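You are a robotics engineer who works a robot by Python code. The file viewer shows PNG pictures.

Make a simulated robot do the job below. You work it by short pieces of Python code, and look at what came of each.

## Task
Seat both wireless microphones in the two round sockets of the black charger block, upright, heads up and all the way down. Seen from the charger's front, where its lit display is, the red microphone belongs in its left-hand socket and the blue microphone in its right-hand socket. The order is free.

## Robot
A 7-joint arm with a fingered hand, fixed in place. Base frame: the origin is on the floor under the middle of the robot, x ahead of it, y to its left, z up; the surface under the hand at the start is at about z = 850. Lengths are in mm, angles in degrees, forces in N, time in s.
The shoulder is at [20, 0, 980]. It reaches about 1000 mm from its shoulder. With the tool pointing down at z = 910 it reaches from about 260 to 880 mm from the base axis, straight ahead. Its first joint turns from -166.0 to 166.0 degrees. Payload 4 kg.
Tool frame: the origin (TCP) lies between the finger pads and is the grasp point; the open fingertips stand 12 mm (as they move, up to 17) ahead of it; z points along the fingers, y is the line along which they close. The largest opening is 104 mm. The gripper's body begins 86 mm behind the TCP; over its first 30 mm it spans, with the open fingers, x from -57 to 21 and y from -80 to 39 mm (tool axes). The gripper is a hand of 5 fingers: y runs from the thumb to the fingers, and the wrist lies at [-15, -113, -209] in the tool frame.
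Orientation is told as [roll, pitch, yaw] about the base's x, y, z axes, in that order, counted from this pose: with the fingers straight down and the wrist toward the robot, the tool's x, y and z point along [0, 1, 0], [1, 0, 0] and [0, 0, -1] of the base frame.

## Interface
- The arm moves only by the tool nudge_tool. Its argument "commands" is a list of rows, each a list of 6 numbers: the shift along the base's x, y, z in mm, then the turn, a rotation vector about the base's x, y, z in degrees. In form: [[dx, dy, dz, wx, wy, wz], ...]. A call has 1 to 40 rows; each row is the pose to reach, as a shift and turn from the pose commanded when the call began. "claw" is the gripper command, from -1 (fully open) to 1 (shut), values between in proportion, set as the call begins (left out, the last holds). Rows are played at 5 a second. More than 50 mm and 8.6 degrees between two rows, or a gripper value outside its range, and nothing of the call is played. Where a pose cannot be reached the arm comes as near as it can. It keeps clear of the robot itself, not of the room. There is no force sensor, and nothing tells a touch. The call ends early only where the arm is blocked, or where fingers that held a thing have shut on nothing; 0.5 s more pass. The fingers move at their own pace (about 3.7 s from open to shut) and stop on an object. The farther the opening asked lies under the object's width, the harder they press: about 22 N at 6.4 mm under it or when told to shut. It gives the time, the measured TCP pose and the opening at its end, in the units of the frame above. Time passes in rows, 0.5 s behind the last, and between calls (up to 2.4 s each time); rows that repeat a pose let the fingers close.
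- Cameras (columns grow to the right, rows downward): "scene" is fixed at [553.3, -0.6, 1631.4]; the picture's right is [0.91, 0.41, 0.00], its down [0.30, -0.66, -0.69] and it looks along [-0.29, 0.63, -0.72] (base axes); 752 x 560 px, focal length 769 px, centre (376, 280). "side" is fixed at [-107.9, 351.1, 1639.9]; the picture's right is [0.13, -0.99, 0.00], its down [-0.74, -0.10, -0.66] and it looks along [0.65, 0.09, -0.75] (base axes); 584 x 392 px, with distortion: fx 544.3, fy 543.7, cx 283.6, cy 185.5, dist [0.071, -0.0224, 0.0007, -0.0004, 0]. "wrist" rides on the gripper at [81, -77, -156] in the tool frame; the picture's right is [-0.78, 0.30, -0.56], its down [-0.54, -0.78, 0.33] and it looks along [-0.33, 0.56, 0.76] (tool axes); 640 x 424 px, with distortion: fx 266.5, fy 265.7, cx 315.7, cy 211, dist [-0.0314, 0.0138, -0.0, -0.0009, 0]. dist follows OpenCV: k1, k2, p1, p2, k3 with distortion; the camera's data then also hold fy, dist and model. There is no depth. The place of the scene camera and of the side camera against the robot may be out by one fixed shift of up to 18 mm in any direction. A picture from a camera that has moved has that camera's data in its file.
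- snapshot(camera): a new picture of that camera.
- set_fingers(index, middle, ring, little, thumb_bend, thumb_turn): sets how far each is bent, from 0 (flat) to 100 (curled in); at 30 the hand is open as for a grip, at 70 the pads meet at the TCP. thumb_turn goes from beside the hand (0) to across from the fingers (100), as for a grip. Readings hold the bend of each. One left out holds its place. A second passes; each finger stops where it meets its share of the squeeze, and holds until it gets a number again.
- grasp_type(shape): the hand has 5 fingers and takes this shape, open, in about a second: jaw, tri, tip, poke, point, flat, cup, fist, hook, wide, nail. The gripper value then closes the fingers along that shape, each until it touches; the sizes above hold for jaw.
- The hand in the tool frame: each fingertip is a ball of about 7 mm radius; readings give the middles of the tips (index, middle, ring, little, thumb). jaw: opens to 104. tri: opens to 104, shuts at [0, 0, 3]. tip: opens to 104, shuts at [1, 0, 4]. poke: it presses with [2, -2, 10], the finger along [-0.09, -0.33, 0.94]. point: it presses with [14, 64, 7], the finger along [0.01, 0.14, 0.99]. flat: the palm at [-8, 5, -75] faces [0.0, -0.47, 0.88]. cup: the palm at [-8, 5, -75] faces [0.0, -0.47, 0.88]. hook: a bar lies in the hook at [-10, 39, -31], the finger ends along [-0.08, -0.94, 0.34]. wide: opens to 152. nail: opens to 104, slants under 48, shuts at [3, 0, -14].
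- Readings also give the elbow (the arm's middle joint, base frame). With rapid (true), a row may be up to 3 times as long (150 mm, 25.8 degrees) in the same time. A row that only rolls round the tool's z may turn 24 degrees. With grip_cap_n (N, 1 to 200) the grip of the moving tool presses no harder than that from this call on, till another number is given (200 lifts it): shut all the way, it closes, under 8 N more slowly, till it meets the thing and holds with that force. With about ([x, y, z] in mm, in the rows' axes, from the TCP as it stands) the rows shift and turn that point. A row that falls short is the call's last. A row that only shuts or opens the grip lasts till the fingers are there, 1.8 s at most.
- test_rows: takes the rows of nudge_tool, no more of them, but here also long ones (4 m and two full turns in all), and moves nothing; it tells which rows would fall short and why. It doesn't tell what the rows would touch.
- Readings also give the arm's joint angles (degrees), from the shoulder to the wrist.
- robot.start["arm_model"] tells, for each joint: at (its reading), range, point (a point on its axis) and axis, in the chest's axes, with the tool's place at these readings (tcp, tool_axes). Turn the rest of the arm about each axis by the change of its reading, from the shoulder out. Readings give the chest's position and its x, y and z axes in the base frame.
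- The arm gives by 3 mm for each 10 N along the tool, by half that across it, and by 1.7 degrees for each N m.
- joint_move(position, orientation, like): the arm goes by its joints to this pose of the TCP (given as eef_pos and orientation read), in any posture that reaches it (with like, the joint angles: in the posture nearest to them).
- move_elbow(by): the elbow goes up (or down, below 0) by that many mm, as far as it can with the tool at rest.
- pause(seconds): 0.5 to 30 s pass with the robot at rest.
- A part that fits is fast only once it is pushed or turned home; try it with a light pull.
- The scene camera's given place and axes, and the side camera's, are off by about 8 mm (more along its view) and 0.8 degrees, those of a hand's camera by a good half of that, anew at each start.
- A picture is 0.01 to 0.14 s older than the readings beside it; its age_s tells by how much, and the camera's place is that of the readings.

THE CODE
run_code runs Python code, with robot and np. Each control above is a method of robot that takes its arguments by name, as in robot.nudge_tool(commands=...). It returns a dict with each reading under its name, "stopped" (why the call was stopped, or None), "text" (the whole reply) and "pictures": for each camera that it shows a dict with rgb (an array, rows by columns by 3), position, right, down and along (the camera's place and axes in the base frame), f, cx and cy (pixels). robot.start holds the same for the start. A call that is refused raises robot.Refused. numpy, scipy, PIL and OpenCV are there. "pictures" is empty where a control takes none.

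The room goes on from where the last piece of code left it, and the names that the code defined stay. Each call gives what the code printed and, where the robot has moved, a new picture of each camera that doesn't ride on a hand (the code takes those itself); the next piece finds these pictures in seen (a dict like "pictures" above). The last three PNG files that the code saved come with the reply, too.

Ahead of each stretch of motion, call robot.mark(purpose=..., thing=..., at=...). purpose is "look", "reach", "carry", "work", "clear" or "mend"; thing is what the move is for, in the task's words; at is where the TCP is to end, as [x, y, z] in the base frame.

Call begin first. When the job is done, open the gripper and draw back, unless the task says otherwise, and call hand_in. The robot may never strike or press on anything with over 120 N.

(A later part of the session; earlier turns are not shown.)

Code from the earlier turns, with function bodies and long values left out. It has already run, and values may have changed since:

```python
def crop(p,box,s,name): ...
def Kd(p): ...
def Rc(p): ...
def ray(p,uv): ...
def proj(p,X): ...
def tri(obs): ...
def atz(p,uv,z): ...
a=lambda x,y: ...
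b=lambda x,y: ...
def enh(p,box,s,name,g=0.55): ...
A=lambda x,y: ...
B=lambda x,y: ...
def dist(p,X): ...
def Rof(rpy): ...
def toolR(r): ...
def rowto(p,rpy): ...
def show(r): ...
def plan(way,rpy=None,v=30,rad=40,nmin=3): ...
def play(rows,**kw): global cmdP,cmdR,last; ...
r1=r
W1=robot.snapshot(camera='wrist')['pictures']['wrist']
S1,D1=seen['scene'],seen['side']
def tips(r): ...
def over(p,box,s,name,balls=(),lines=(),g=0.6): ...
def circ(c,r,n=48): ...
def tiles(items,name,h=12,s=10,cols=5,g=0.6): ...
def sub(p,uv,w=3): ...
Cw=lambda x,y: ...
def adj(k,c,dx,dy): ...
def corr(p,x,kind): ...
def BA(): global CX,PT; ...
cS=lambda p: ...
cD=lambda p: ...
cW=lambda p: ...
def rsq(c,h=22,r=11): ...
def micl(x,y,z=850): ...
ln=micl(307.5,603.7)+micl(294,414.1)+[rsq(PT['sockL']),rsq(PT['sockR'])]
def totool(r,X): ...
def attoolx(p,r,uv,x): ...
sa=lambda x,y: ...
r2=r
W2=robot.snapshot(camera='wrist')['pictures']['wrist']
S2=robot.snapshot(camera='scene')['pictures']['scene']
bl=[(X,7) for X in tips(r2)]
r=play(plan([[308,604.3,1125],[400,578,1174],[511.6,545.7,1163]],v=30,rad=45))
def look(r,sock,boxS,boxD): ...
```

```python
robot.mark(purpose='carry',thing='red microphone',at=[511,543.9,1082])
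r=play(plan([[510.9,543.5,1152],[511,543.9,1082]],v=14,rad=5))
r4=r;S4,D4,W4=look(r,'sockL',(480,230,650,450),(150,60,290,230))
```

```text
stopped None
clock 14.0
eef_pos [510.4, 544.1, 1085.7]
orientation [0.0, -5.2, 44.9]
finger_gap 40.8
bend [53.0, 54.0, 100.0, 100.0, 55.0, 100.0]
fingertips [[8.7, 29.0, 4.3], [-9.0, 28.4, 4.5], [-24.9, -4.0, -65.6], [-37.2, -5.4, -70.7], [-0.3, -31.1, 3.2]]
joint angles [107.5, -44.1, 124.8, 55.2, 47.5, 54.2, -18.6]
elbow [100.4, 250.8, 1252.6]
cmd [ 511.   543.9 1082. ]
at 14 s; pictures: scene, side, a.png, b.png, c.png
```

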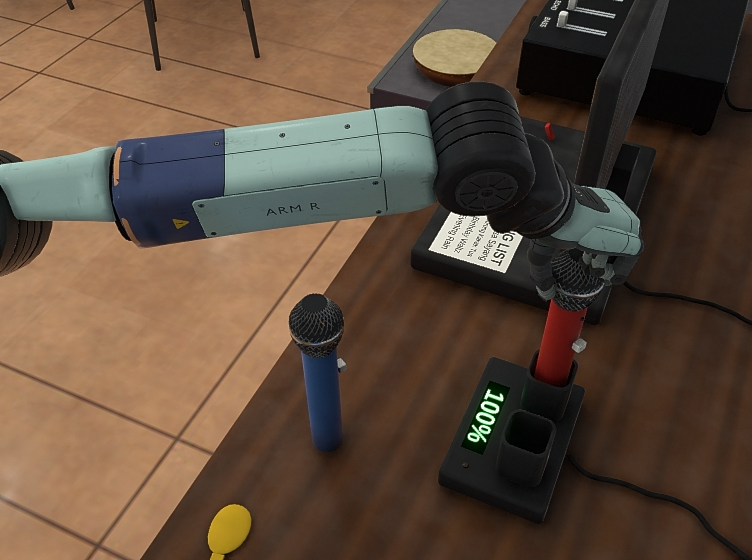

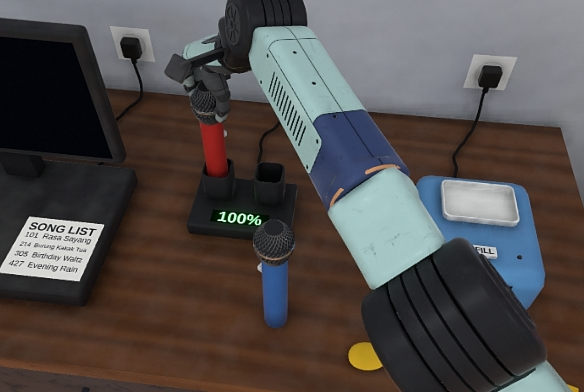

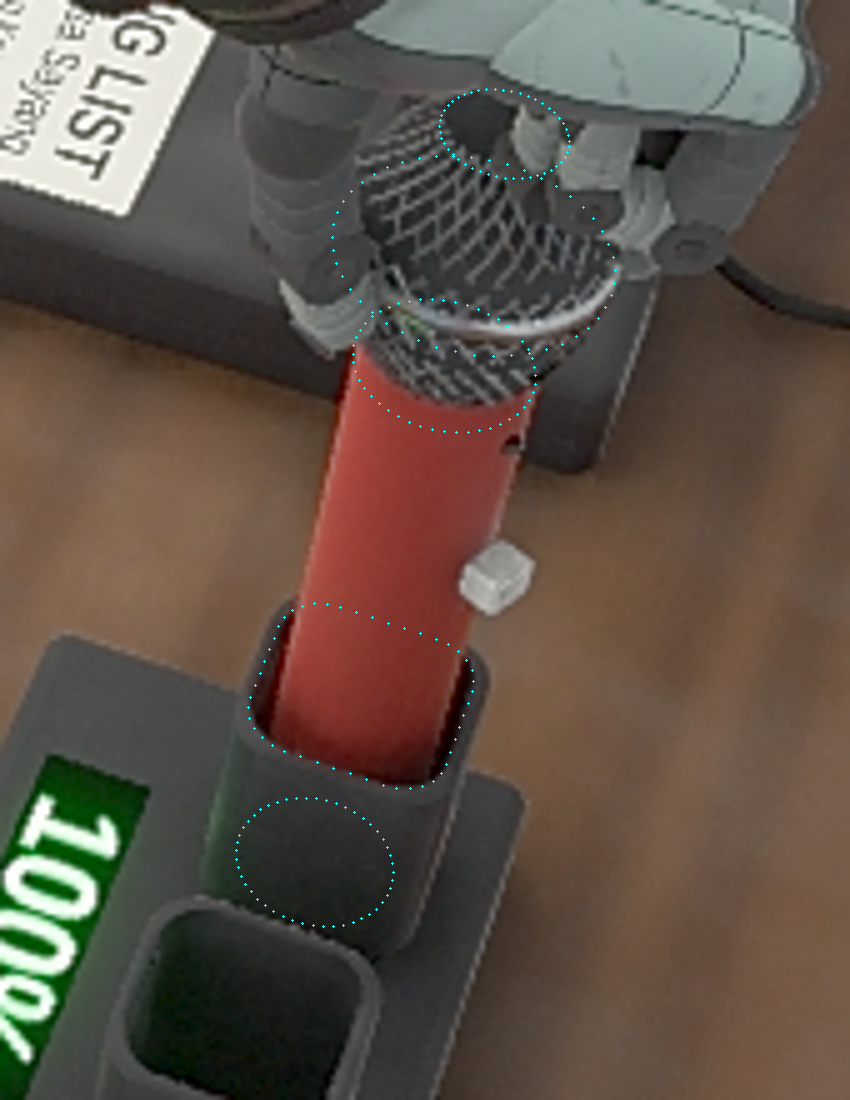

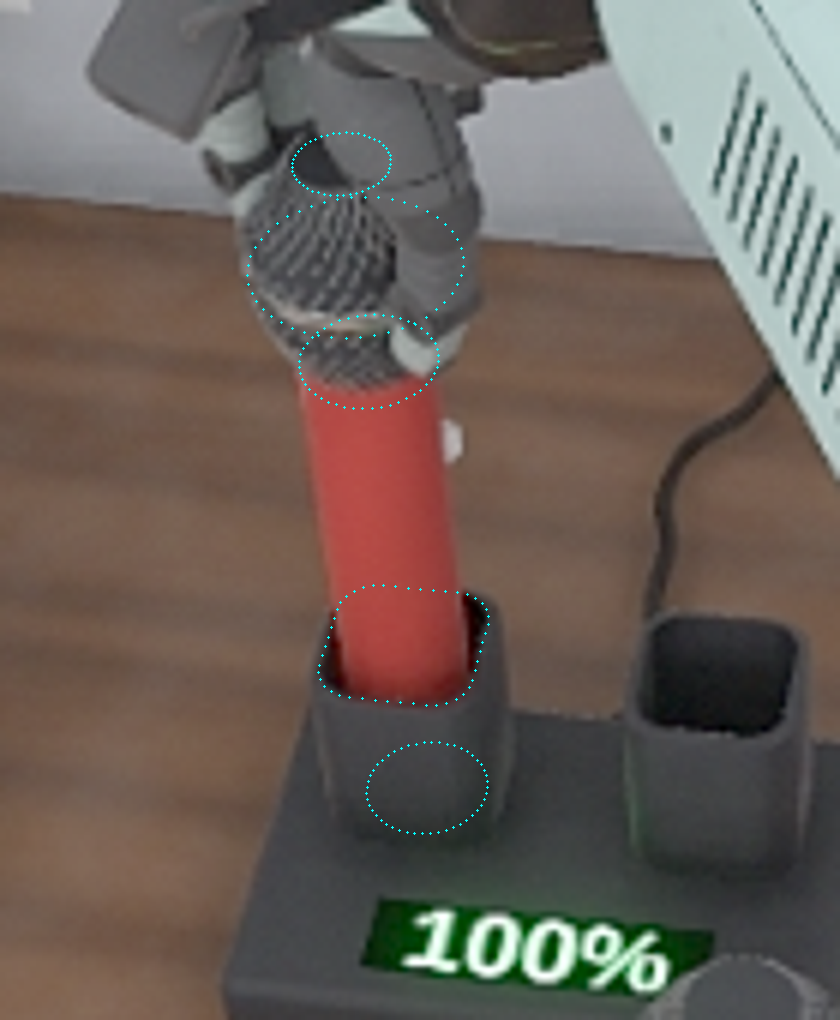

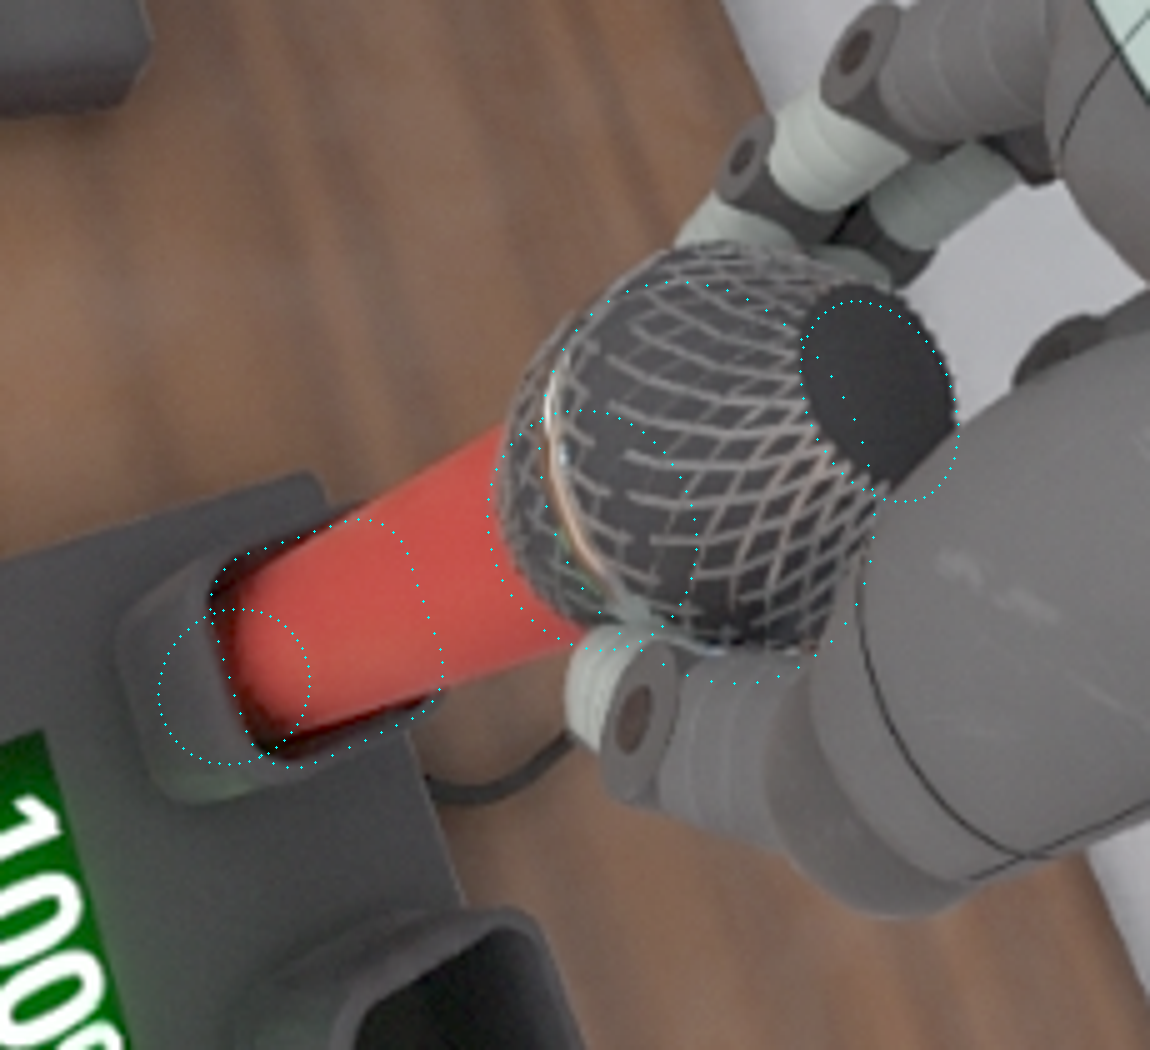

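```python
robot.mark(purpose='clear',thing='red microphone',at=[511,544,1160])
r=play([[0]*6],claw=-0.55)
assert r['finger_gap']>68
r=play(plan([[511,544.5,1156]],v=30))
robot.mark(purpose='reach',thing='blue microphone',at=[294.7,414.4,1054])
r=play(plan([[294.7,414.4,1156],[294.7,414.4,1054]],v=38,rad=45))
r5=r;S5,D5,W5=look(r,'sockR',(240,250,400,470),(200,160,340,340))
```

```text
stopped None
clock 15.6
eef_pos [512.0, 544.3, 1080.9]
orientation [0.0, -4.9, 44.9]
finger_gap 80.5
bend [39.0, 39.0, 95.0, 97.0, 39.0, 99.0]
fingertips [[9.0, 46.8, 3.9], [-8.8, 47.0, 4.2], [-25.1, -6.0, -55.8], [-35.8, -7.7, -63.3], [-0.4, -48.3, 2.5]]
joint angles [107.4, -44.2, 124.9, 55.9, 47.5, 53.8, -18.9]
elbow [96.3, 252.0, 1251.8]
cmd [ 511.   543.9 1082. ]
stopped None
clock 16.9
eef_pos [512.6, 544.5, 1155.3]
orientation [0.0, -4.9, 44.9]
finger_gap 80.5
bend [39.0, 39.0, 95.0, 96.0, 39.0, 99.0]
fingertips [[9.0, 46.8, 3.9], [-8.8, 47.0, 4.2], [-24.3, -7.3, -56.3], [-37.2, -8.2, -61.9], [-0.4, -48.3, 2.5]]
joint angles [112.1, -43.9, 124.6, 42.9, 45.5, 64.1, -13.4]
elbow [116.3, 243.9, 1254.0]
cmd [ 511.   544.5 1156. ]
stopped None
clock 20.3
eef_pos [295.0, 414.3, 1052.7]
orientation [0.0, -4.9, 44.9]
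finger_gap 80.5
bend [39.0, 39.0, 95.0, 96.0, 39.0, 99.0]
fingertips [[9.0, 46.8, 3.9], [-8.8, 47.0, 4.2], [-24.3, -7.3, -56.3], [-37.2, -8.2, -61.9], [-0.4, -48.3, 2.5]]
joint angles [36.8, -10.0, 87.6, 106.4, 6.8, 32.3, 5.3]
elbow [-33.1, 39.2, 1355.2]
cmd [ 294.7  414.4 1054. ]
at 20 s; pictures: scene, side, a.png, b.png, c.png
```

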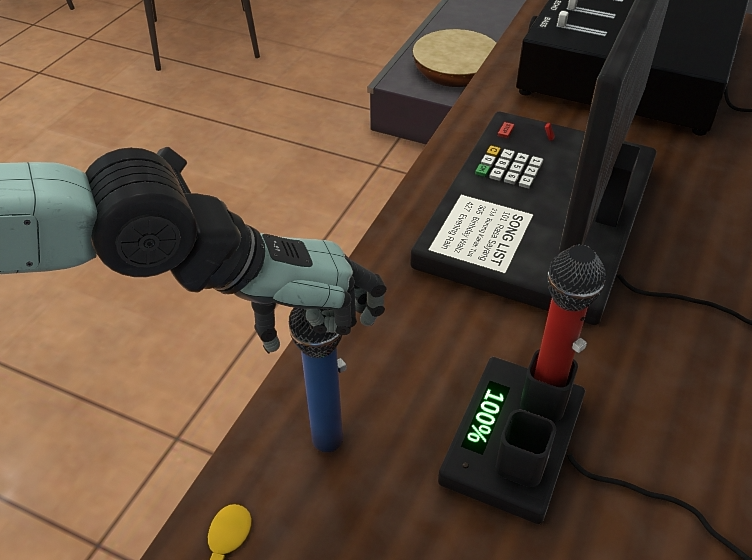

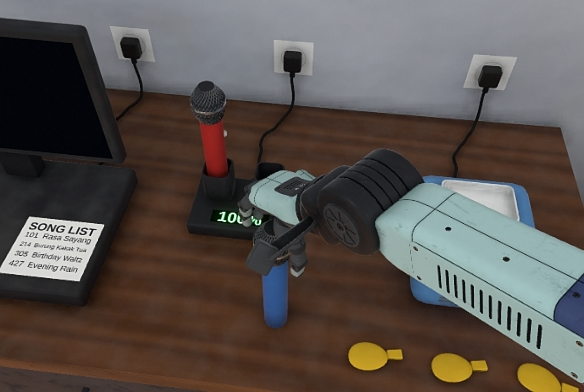

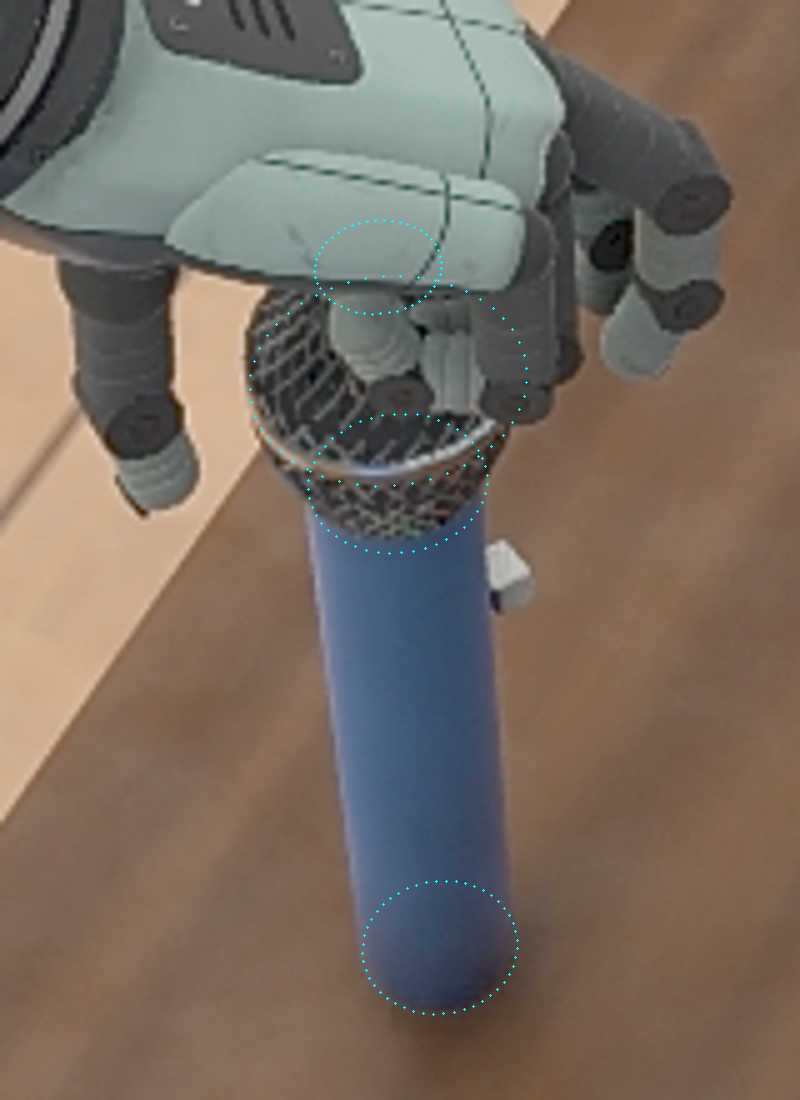

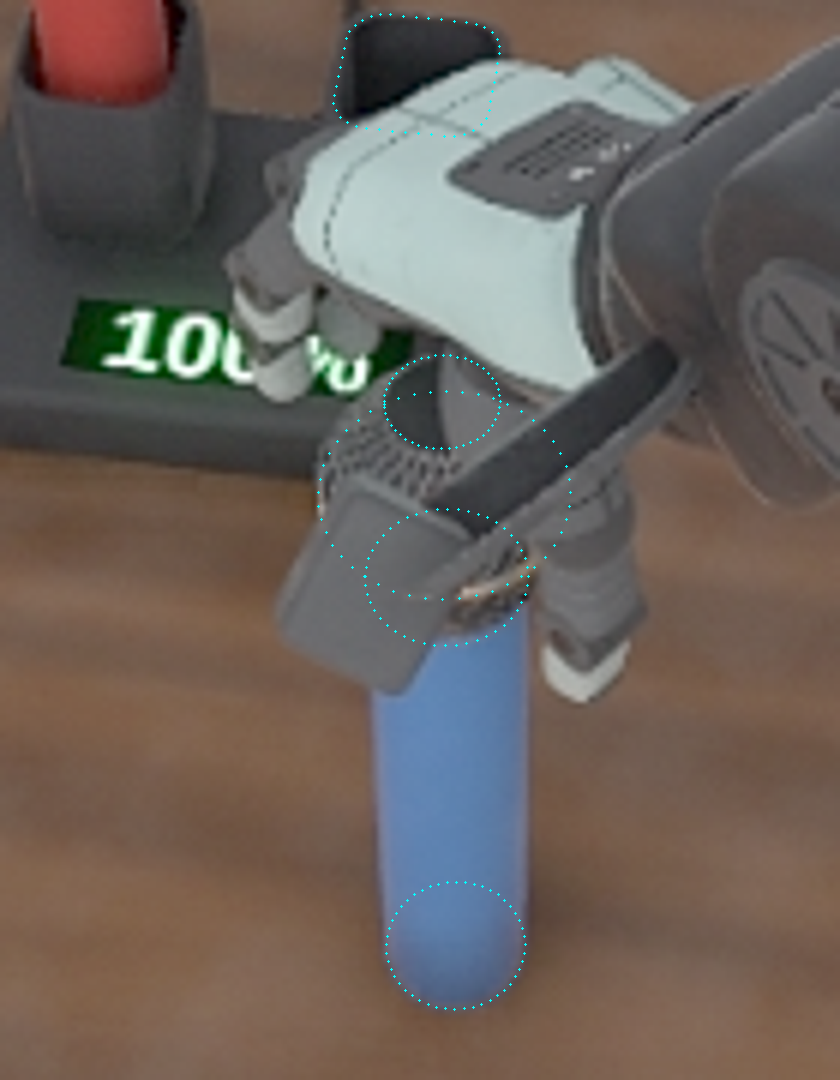

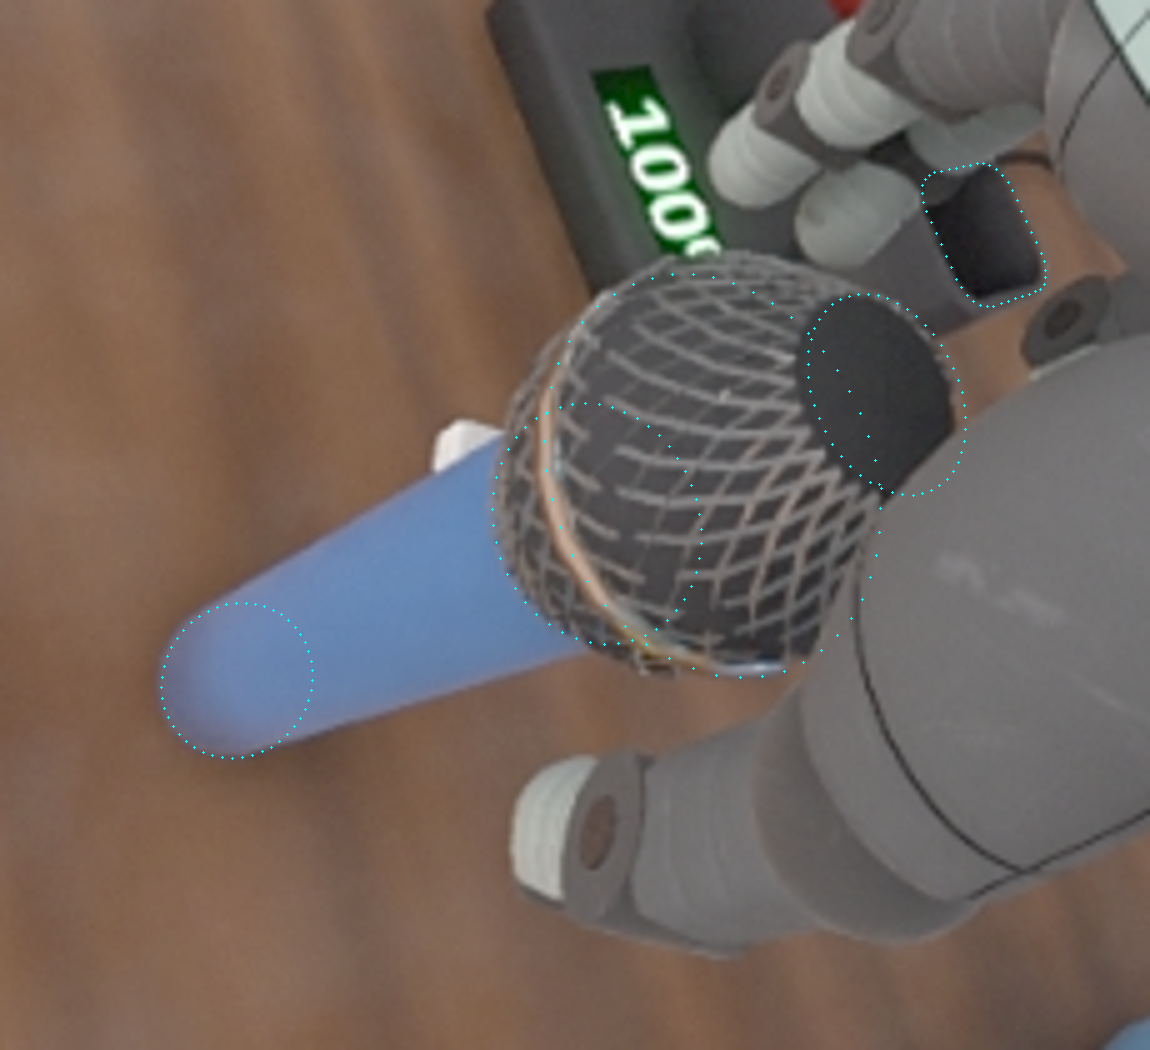

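```python
r=play([[0]*6],claw=1)
assert 36<r['finger_gap']<46
robot.mark(purpose='carry',thing='blue microphone',at=[511,454.5,1084])
r=play(plan([[294.7,414.4,1125],[395,433,1174],[511,454.3,1163]],v=30,rad=45))
r6=r;S6,D6,W6=look(r,'sockR',(470,230,640,470),(200,35,340,215))
```

```text
stopped None
clock 22.5
eef_pos [294.9, 414.1, 1052.8]
orientation [0.0, -4.8, 44.9]
finger_gap 40.4
bend [54.0, 55.0, 99.0, 100.0, 55.0, 100.0]
fingertips [[8.0, 27.7, 4.3], [-9.9, 27.1, 4.2], [-25.1, -7.0, -61.9], [-35.9, -7.5, -67.2], [-0.2, -32.1, 2.9]]
joint angles [37.0, -10.0, 87.7, 106.3, 6.8, 32.5, 5.3]
elbow [-33.1, 39.2, 1355.2]
cmd [ 294.7  414.4 1054. ]
stopped None
clock 26.1
eef_pos [510.2, 454.9, 1161.4]
orientation [0.0, -4.9, 44.9]
finger_gap 39.5
bend [54.0, 55.0, 100.0, 100.0, 55.0, 100.0]
fingertips [[8.0, 27.7, 4.3], [-8.7, 26.6, 4.0], [-24.8, -5.2, -64.9], [-37.1, -5.8, -71.4], [-0.2, -32.1, 2.9]]
joint angles [108.9, -33.3, 123.3, 59.4, 43.5, 60.4, -23.6]
elbow [85.5, 196.6, 1298.3]
cmd [ 511.   454.3 1163. ]
at 26 s; pictures: scene, side, a.png, b.png, c.png
```

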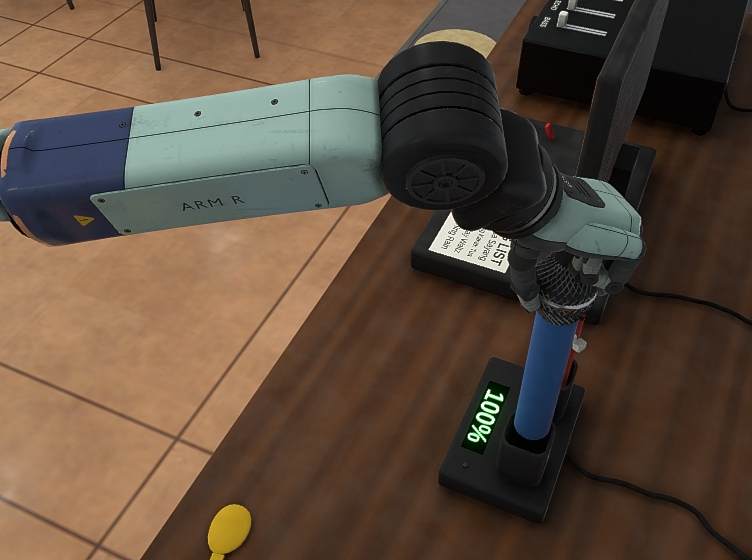

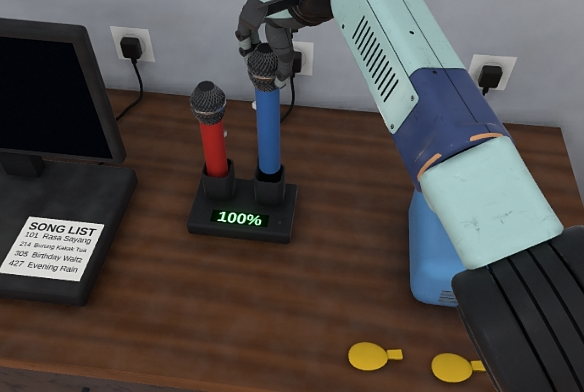

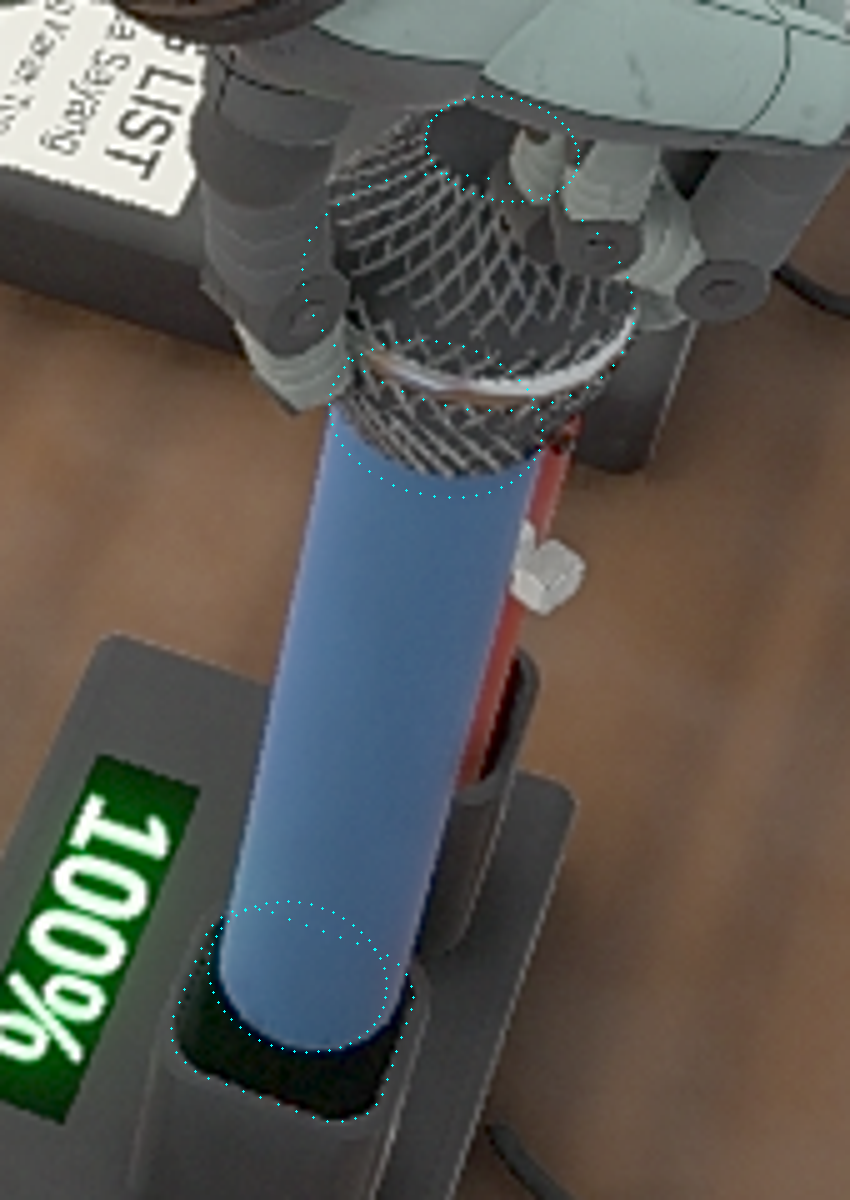

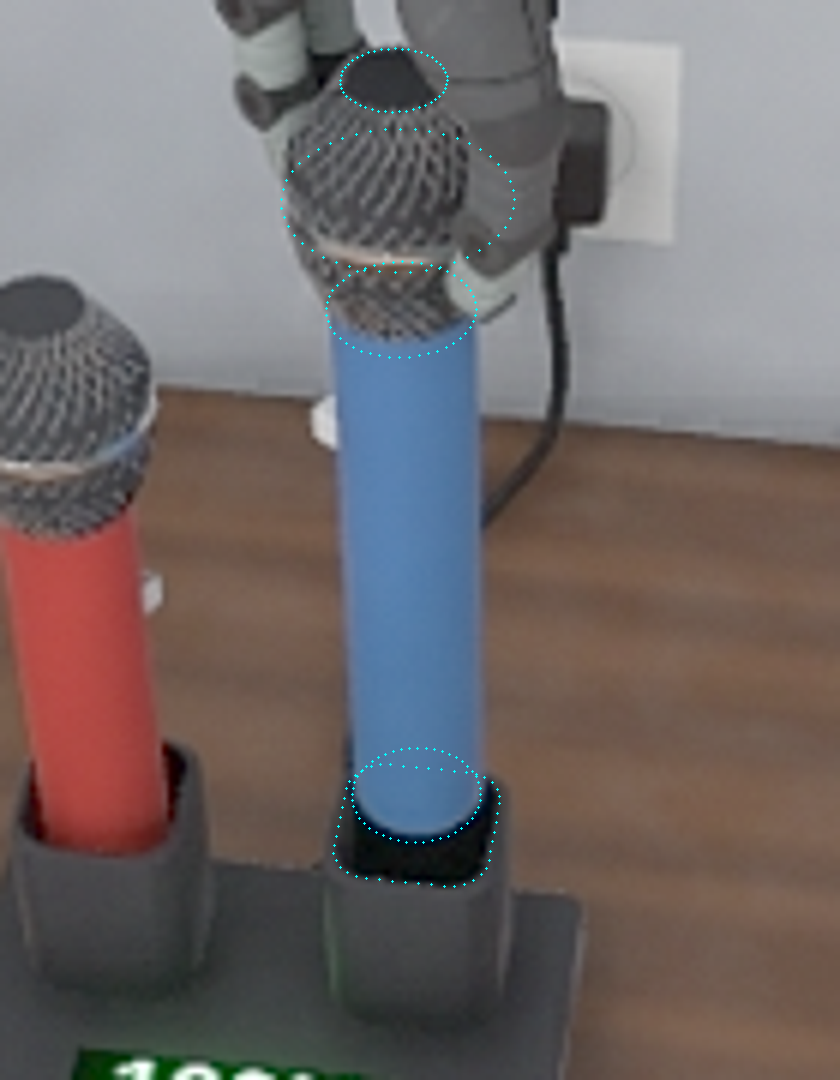

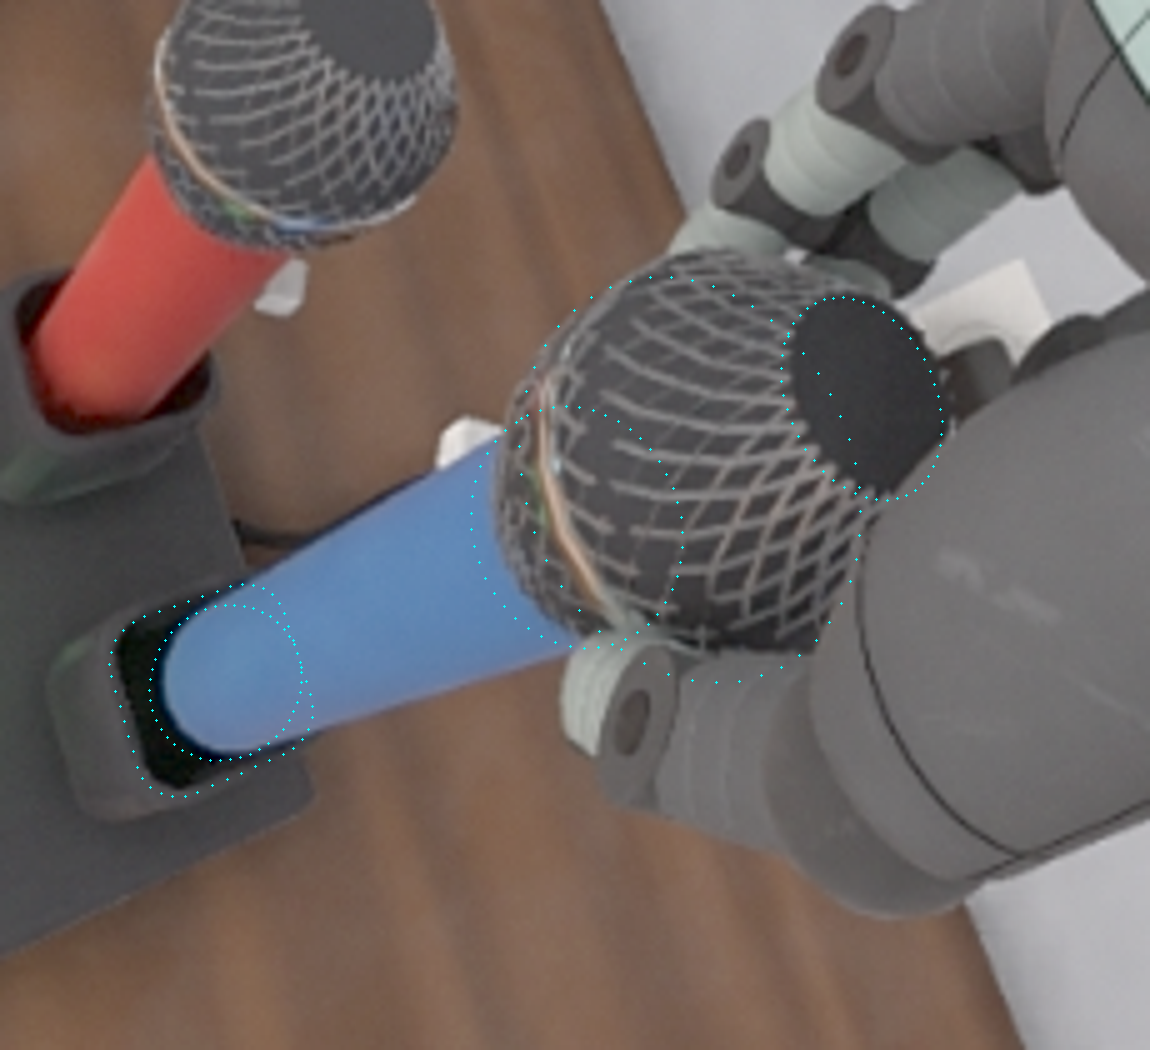

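```python
robot.mark(purpose='carry',thing='blue microphone',at=[510.8,454.5,1083.5])
r=play(plan([[510.8,454.5,1083.5]],v=14))
r7=r;S7,D7,W7=look(r,'sockR',(450,280,620,520),(190,60,330,245))
```

```text
stopped None
clock 28.2
eef_pos [510.7, 453.6, 1086.3]
orientation [0.0, -5.3, 44.9]
finger_gap 39.5
bend [54.0, 55.0, 100.0, 100.0, 55.0, 100.0]
fingertips [[8.0, 27.7, 4.3], [-8.7, 26.6, 4.0], [-24.8, -5.2, -64.9], [-37.1, -5.8, -71.4], [-0.2, -32.1, 2.9]]
joint angles [105.9, -33.8, 124.4, 71.2, 46.7, 49.9, -29.6]
elbow [75.7, 203.4, 1296.6]
cmd [ 510.8  454.5 1083.5]
at 28 s; pictures: scene, side, a.png, b.png, c.png
```

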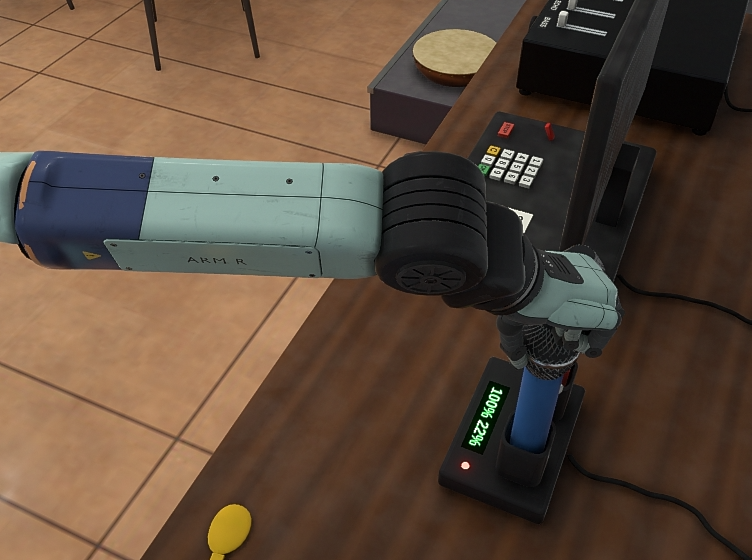

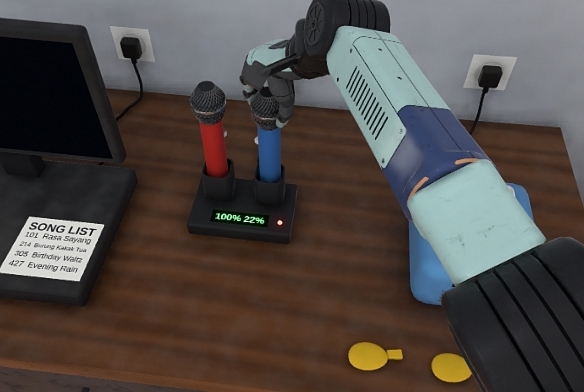

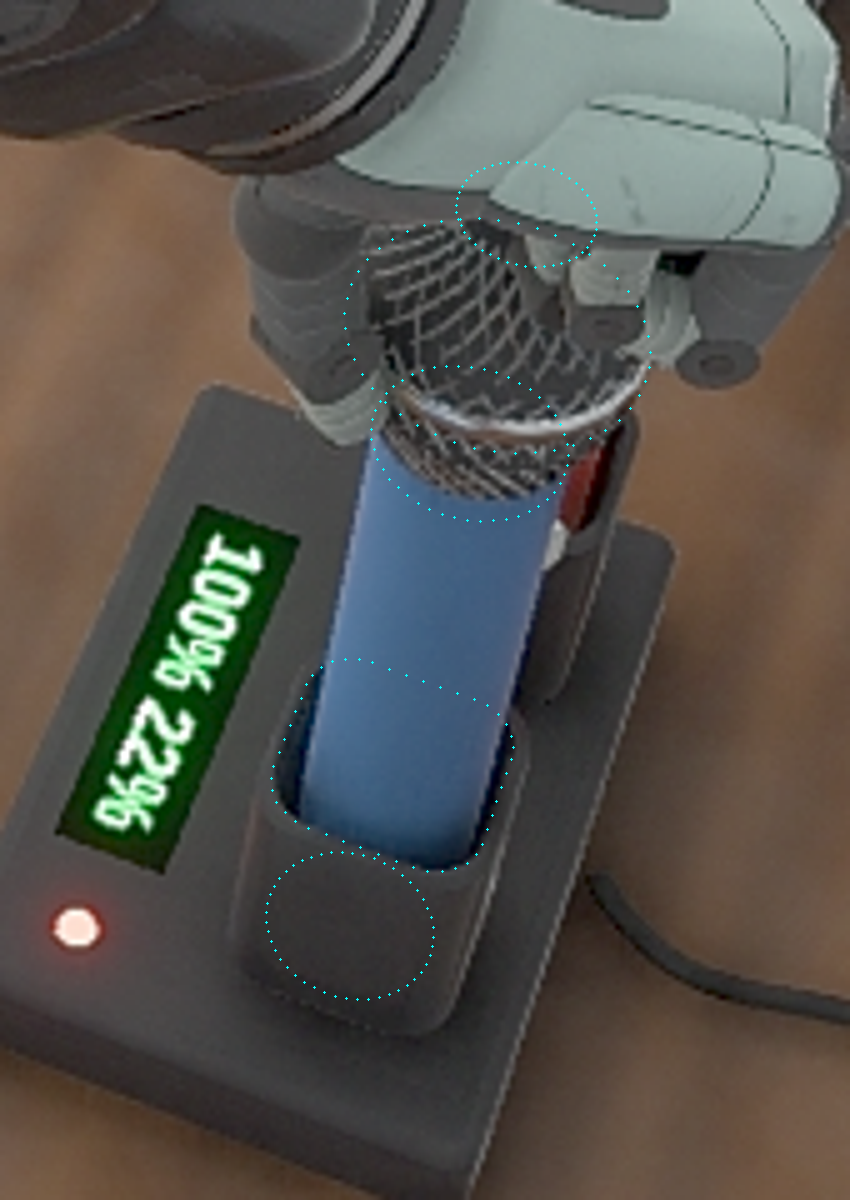

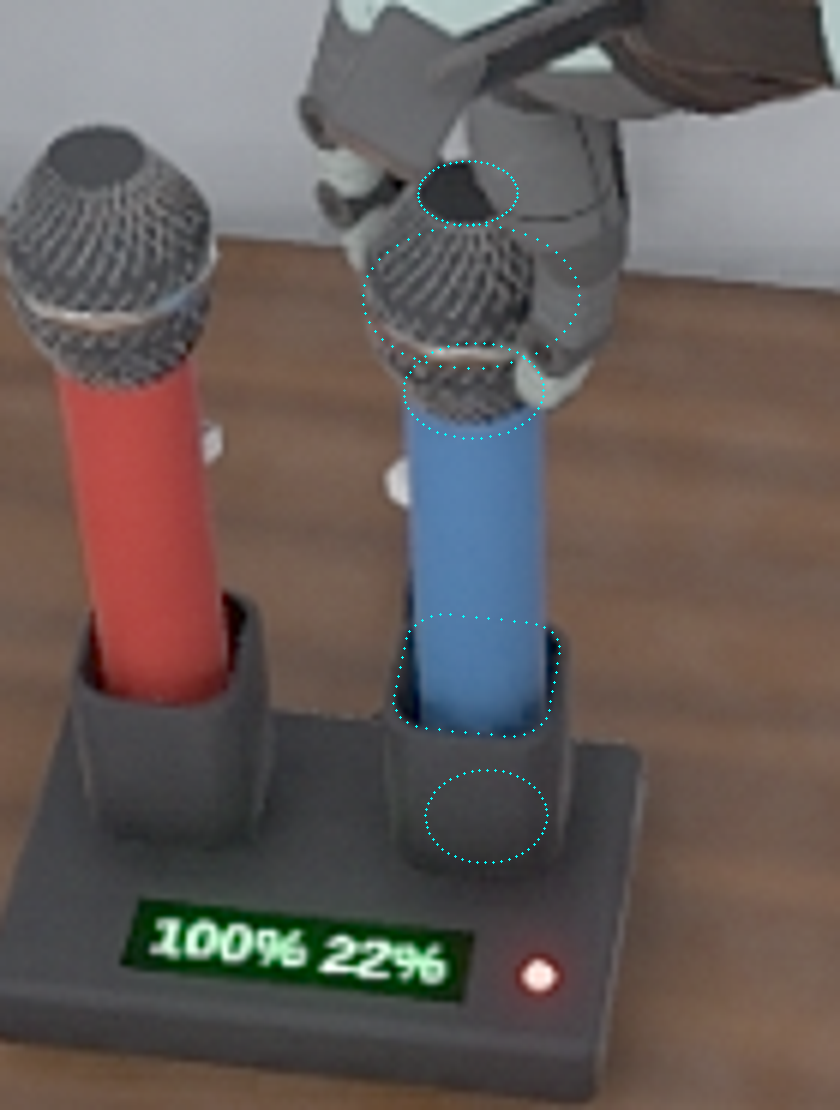

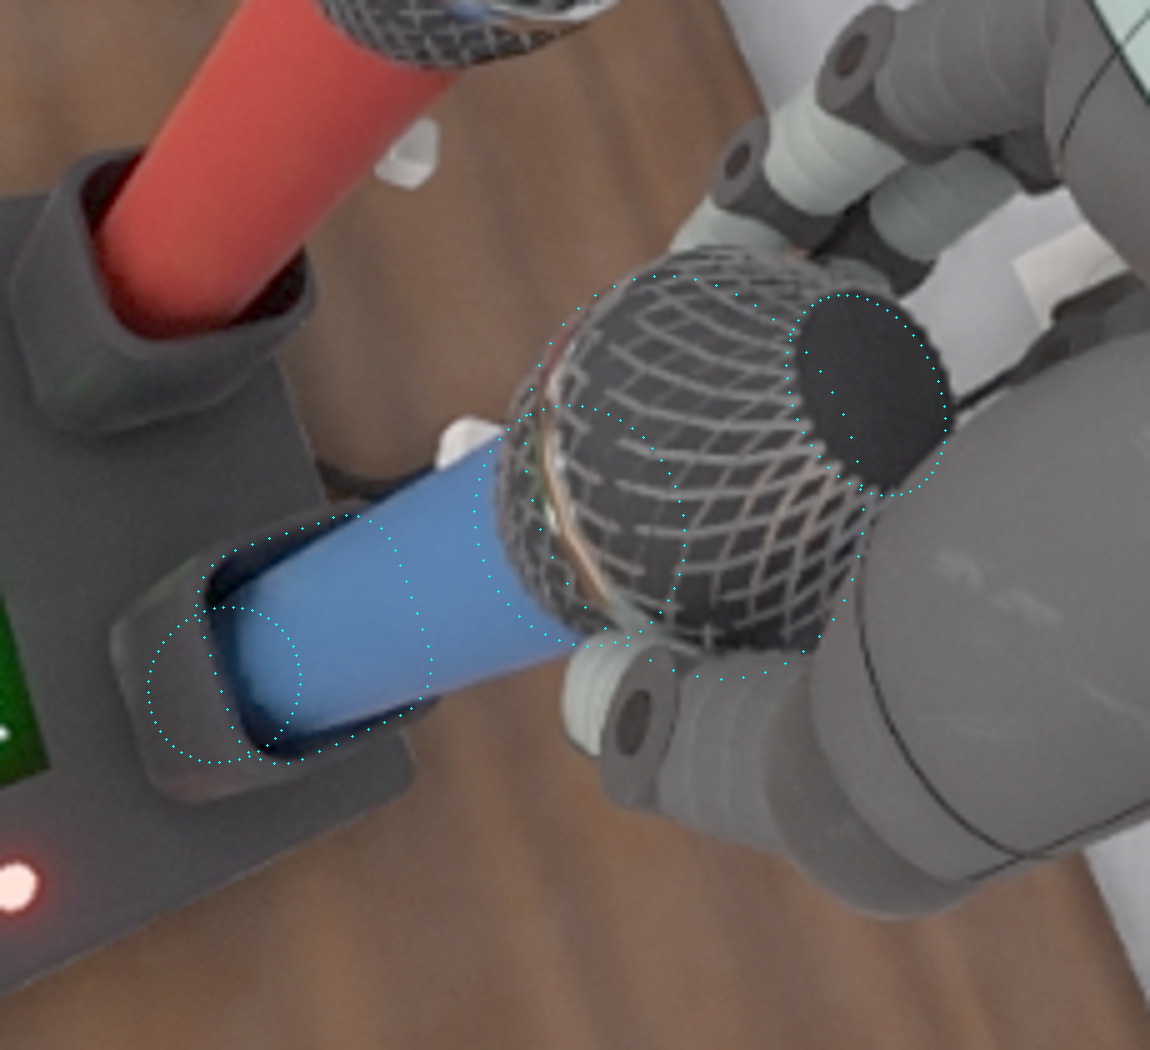

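```python
robot.mark(purpose='clear',thing='blue microphone',at=[430,375,1200])
r=play([[0]*6],claw=-0.55)
assert r['finger_gap']>68
r=play(plan([[510.8,454.5,1190],[430,375,1200]],v=32,rad=40),claw=-1)
S8=robot.snapshot(camera='scene')['pictures']['scene'];D8=robot.snapshot(camera='side')['pictures']['side'];W8=robot.snapshot(camera='wrist')['pictures']['wrist']
l=micl(511,545.3,884)+micl(511,455.1,884)+[rsq(PT['sockL']),rsq(PT['sockR'])]
over(cS(S8),(430,230,640,530),4,'a.png',[],l);over(cD(D8),(170,65,320,250),6,'b.png',[],l);over(cW(W8),(130,80,430,380),4,'c.png',[],l);
```

```text
stopped None
clock 29.7
eef_pos [511.5, 454.0, 1081.3]
orientation [0.0, -5.0, 44.8]
finger_gap 83.4
bend [39.0, 39.0, 95.0, 97.0, 38.0, 99.0]
fingertips [[9.2, 48.5, 3.4], [-8.0, 47.8, 3.6], [-25.1, -6.9, -55.0], [-35.8, -7.8, -63.3], [0.0, -49.3, 3.1]]
joint angles [105.9, -34.0, 124.6, 71.6, 46.9, 49.6, -29.8]
elbow [75.5, 207.9, 1292.2]
cmd [ 510.8  454.5 1083.5]
stopped None
clock 32.4
eef_pos [430.6, 374.8, 1199.1]
orientation [0.0, -5.0, 44.8]
finger_gap 98.4
bend [32.0, 30.0, 95.0, 96.0, 33.0, 97.0]
fingertips [[8.8, 54.6, 3.6], [-8.5, 58.4, 4.0], [-25.1, -6.9, -55.0], [-35.3, -8.5, -62.1], [0.2, -59.2, 1.6]]
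joint angles [87.0, -14.5, 112.4, 76.7, 27.0, 57.4, -20.1]
elbow [15.5, 94.1, 1349.4]
cmd [ 430.  375. 1200.]
at 32 s; pictures: scene, side, a.png, b.png, c.png
```

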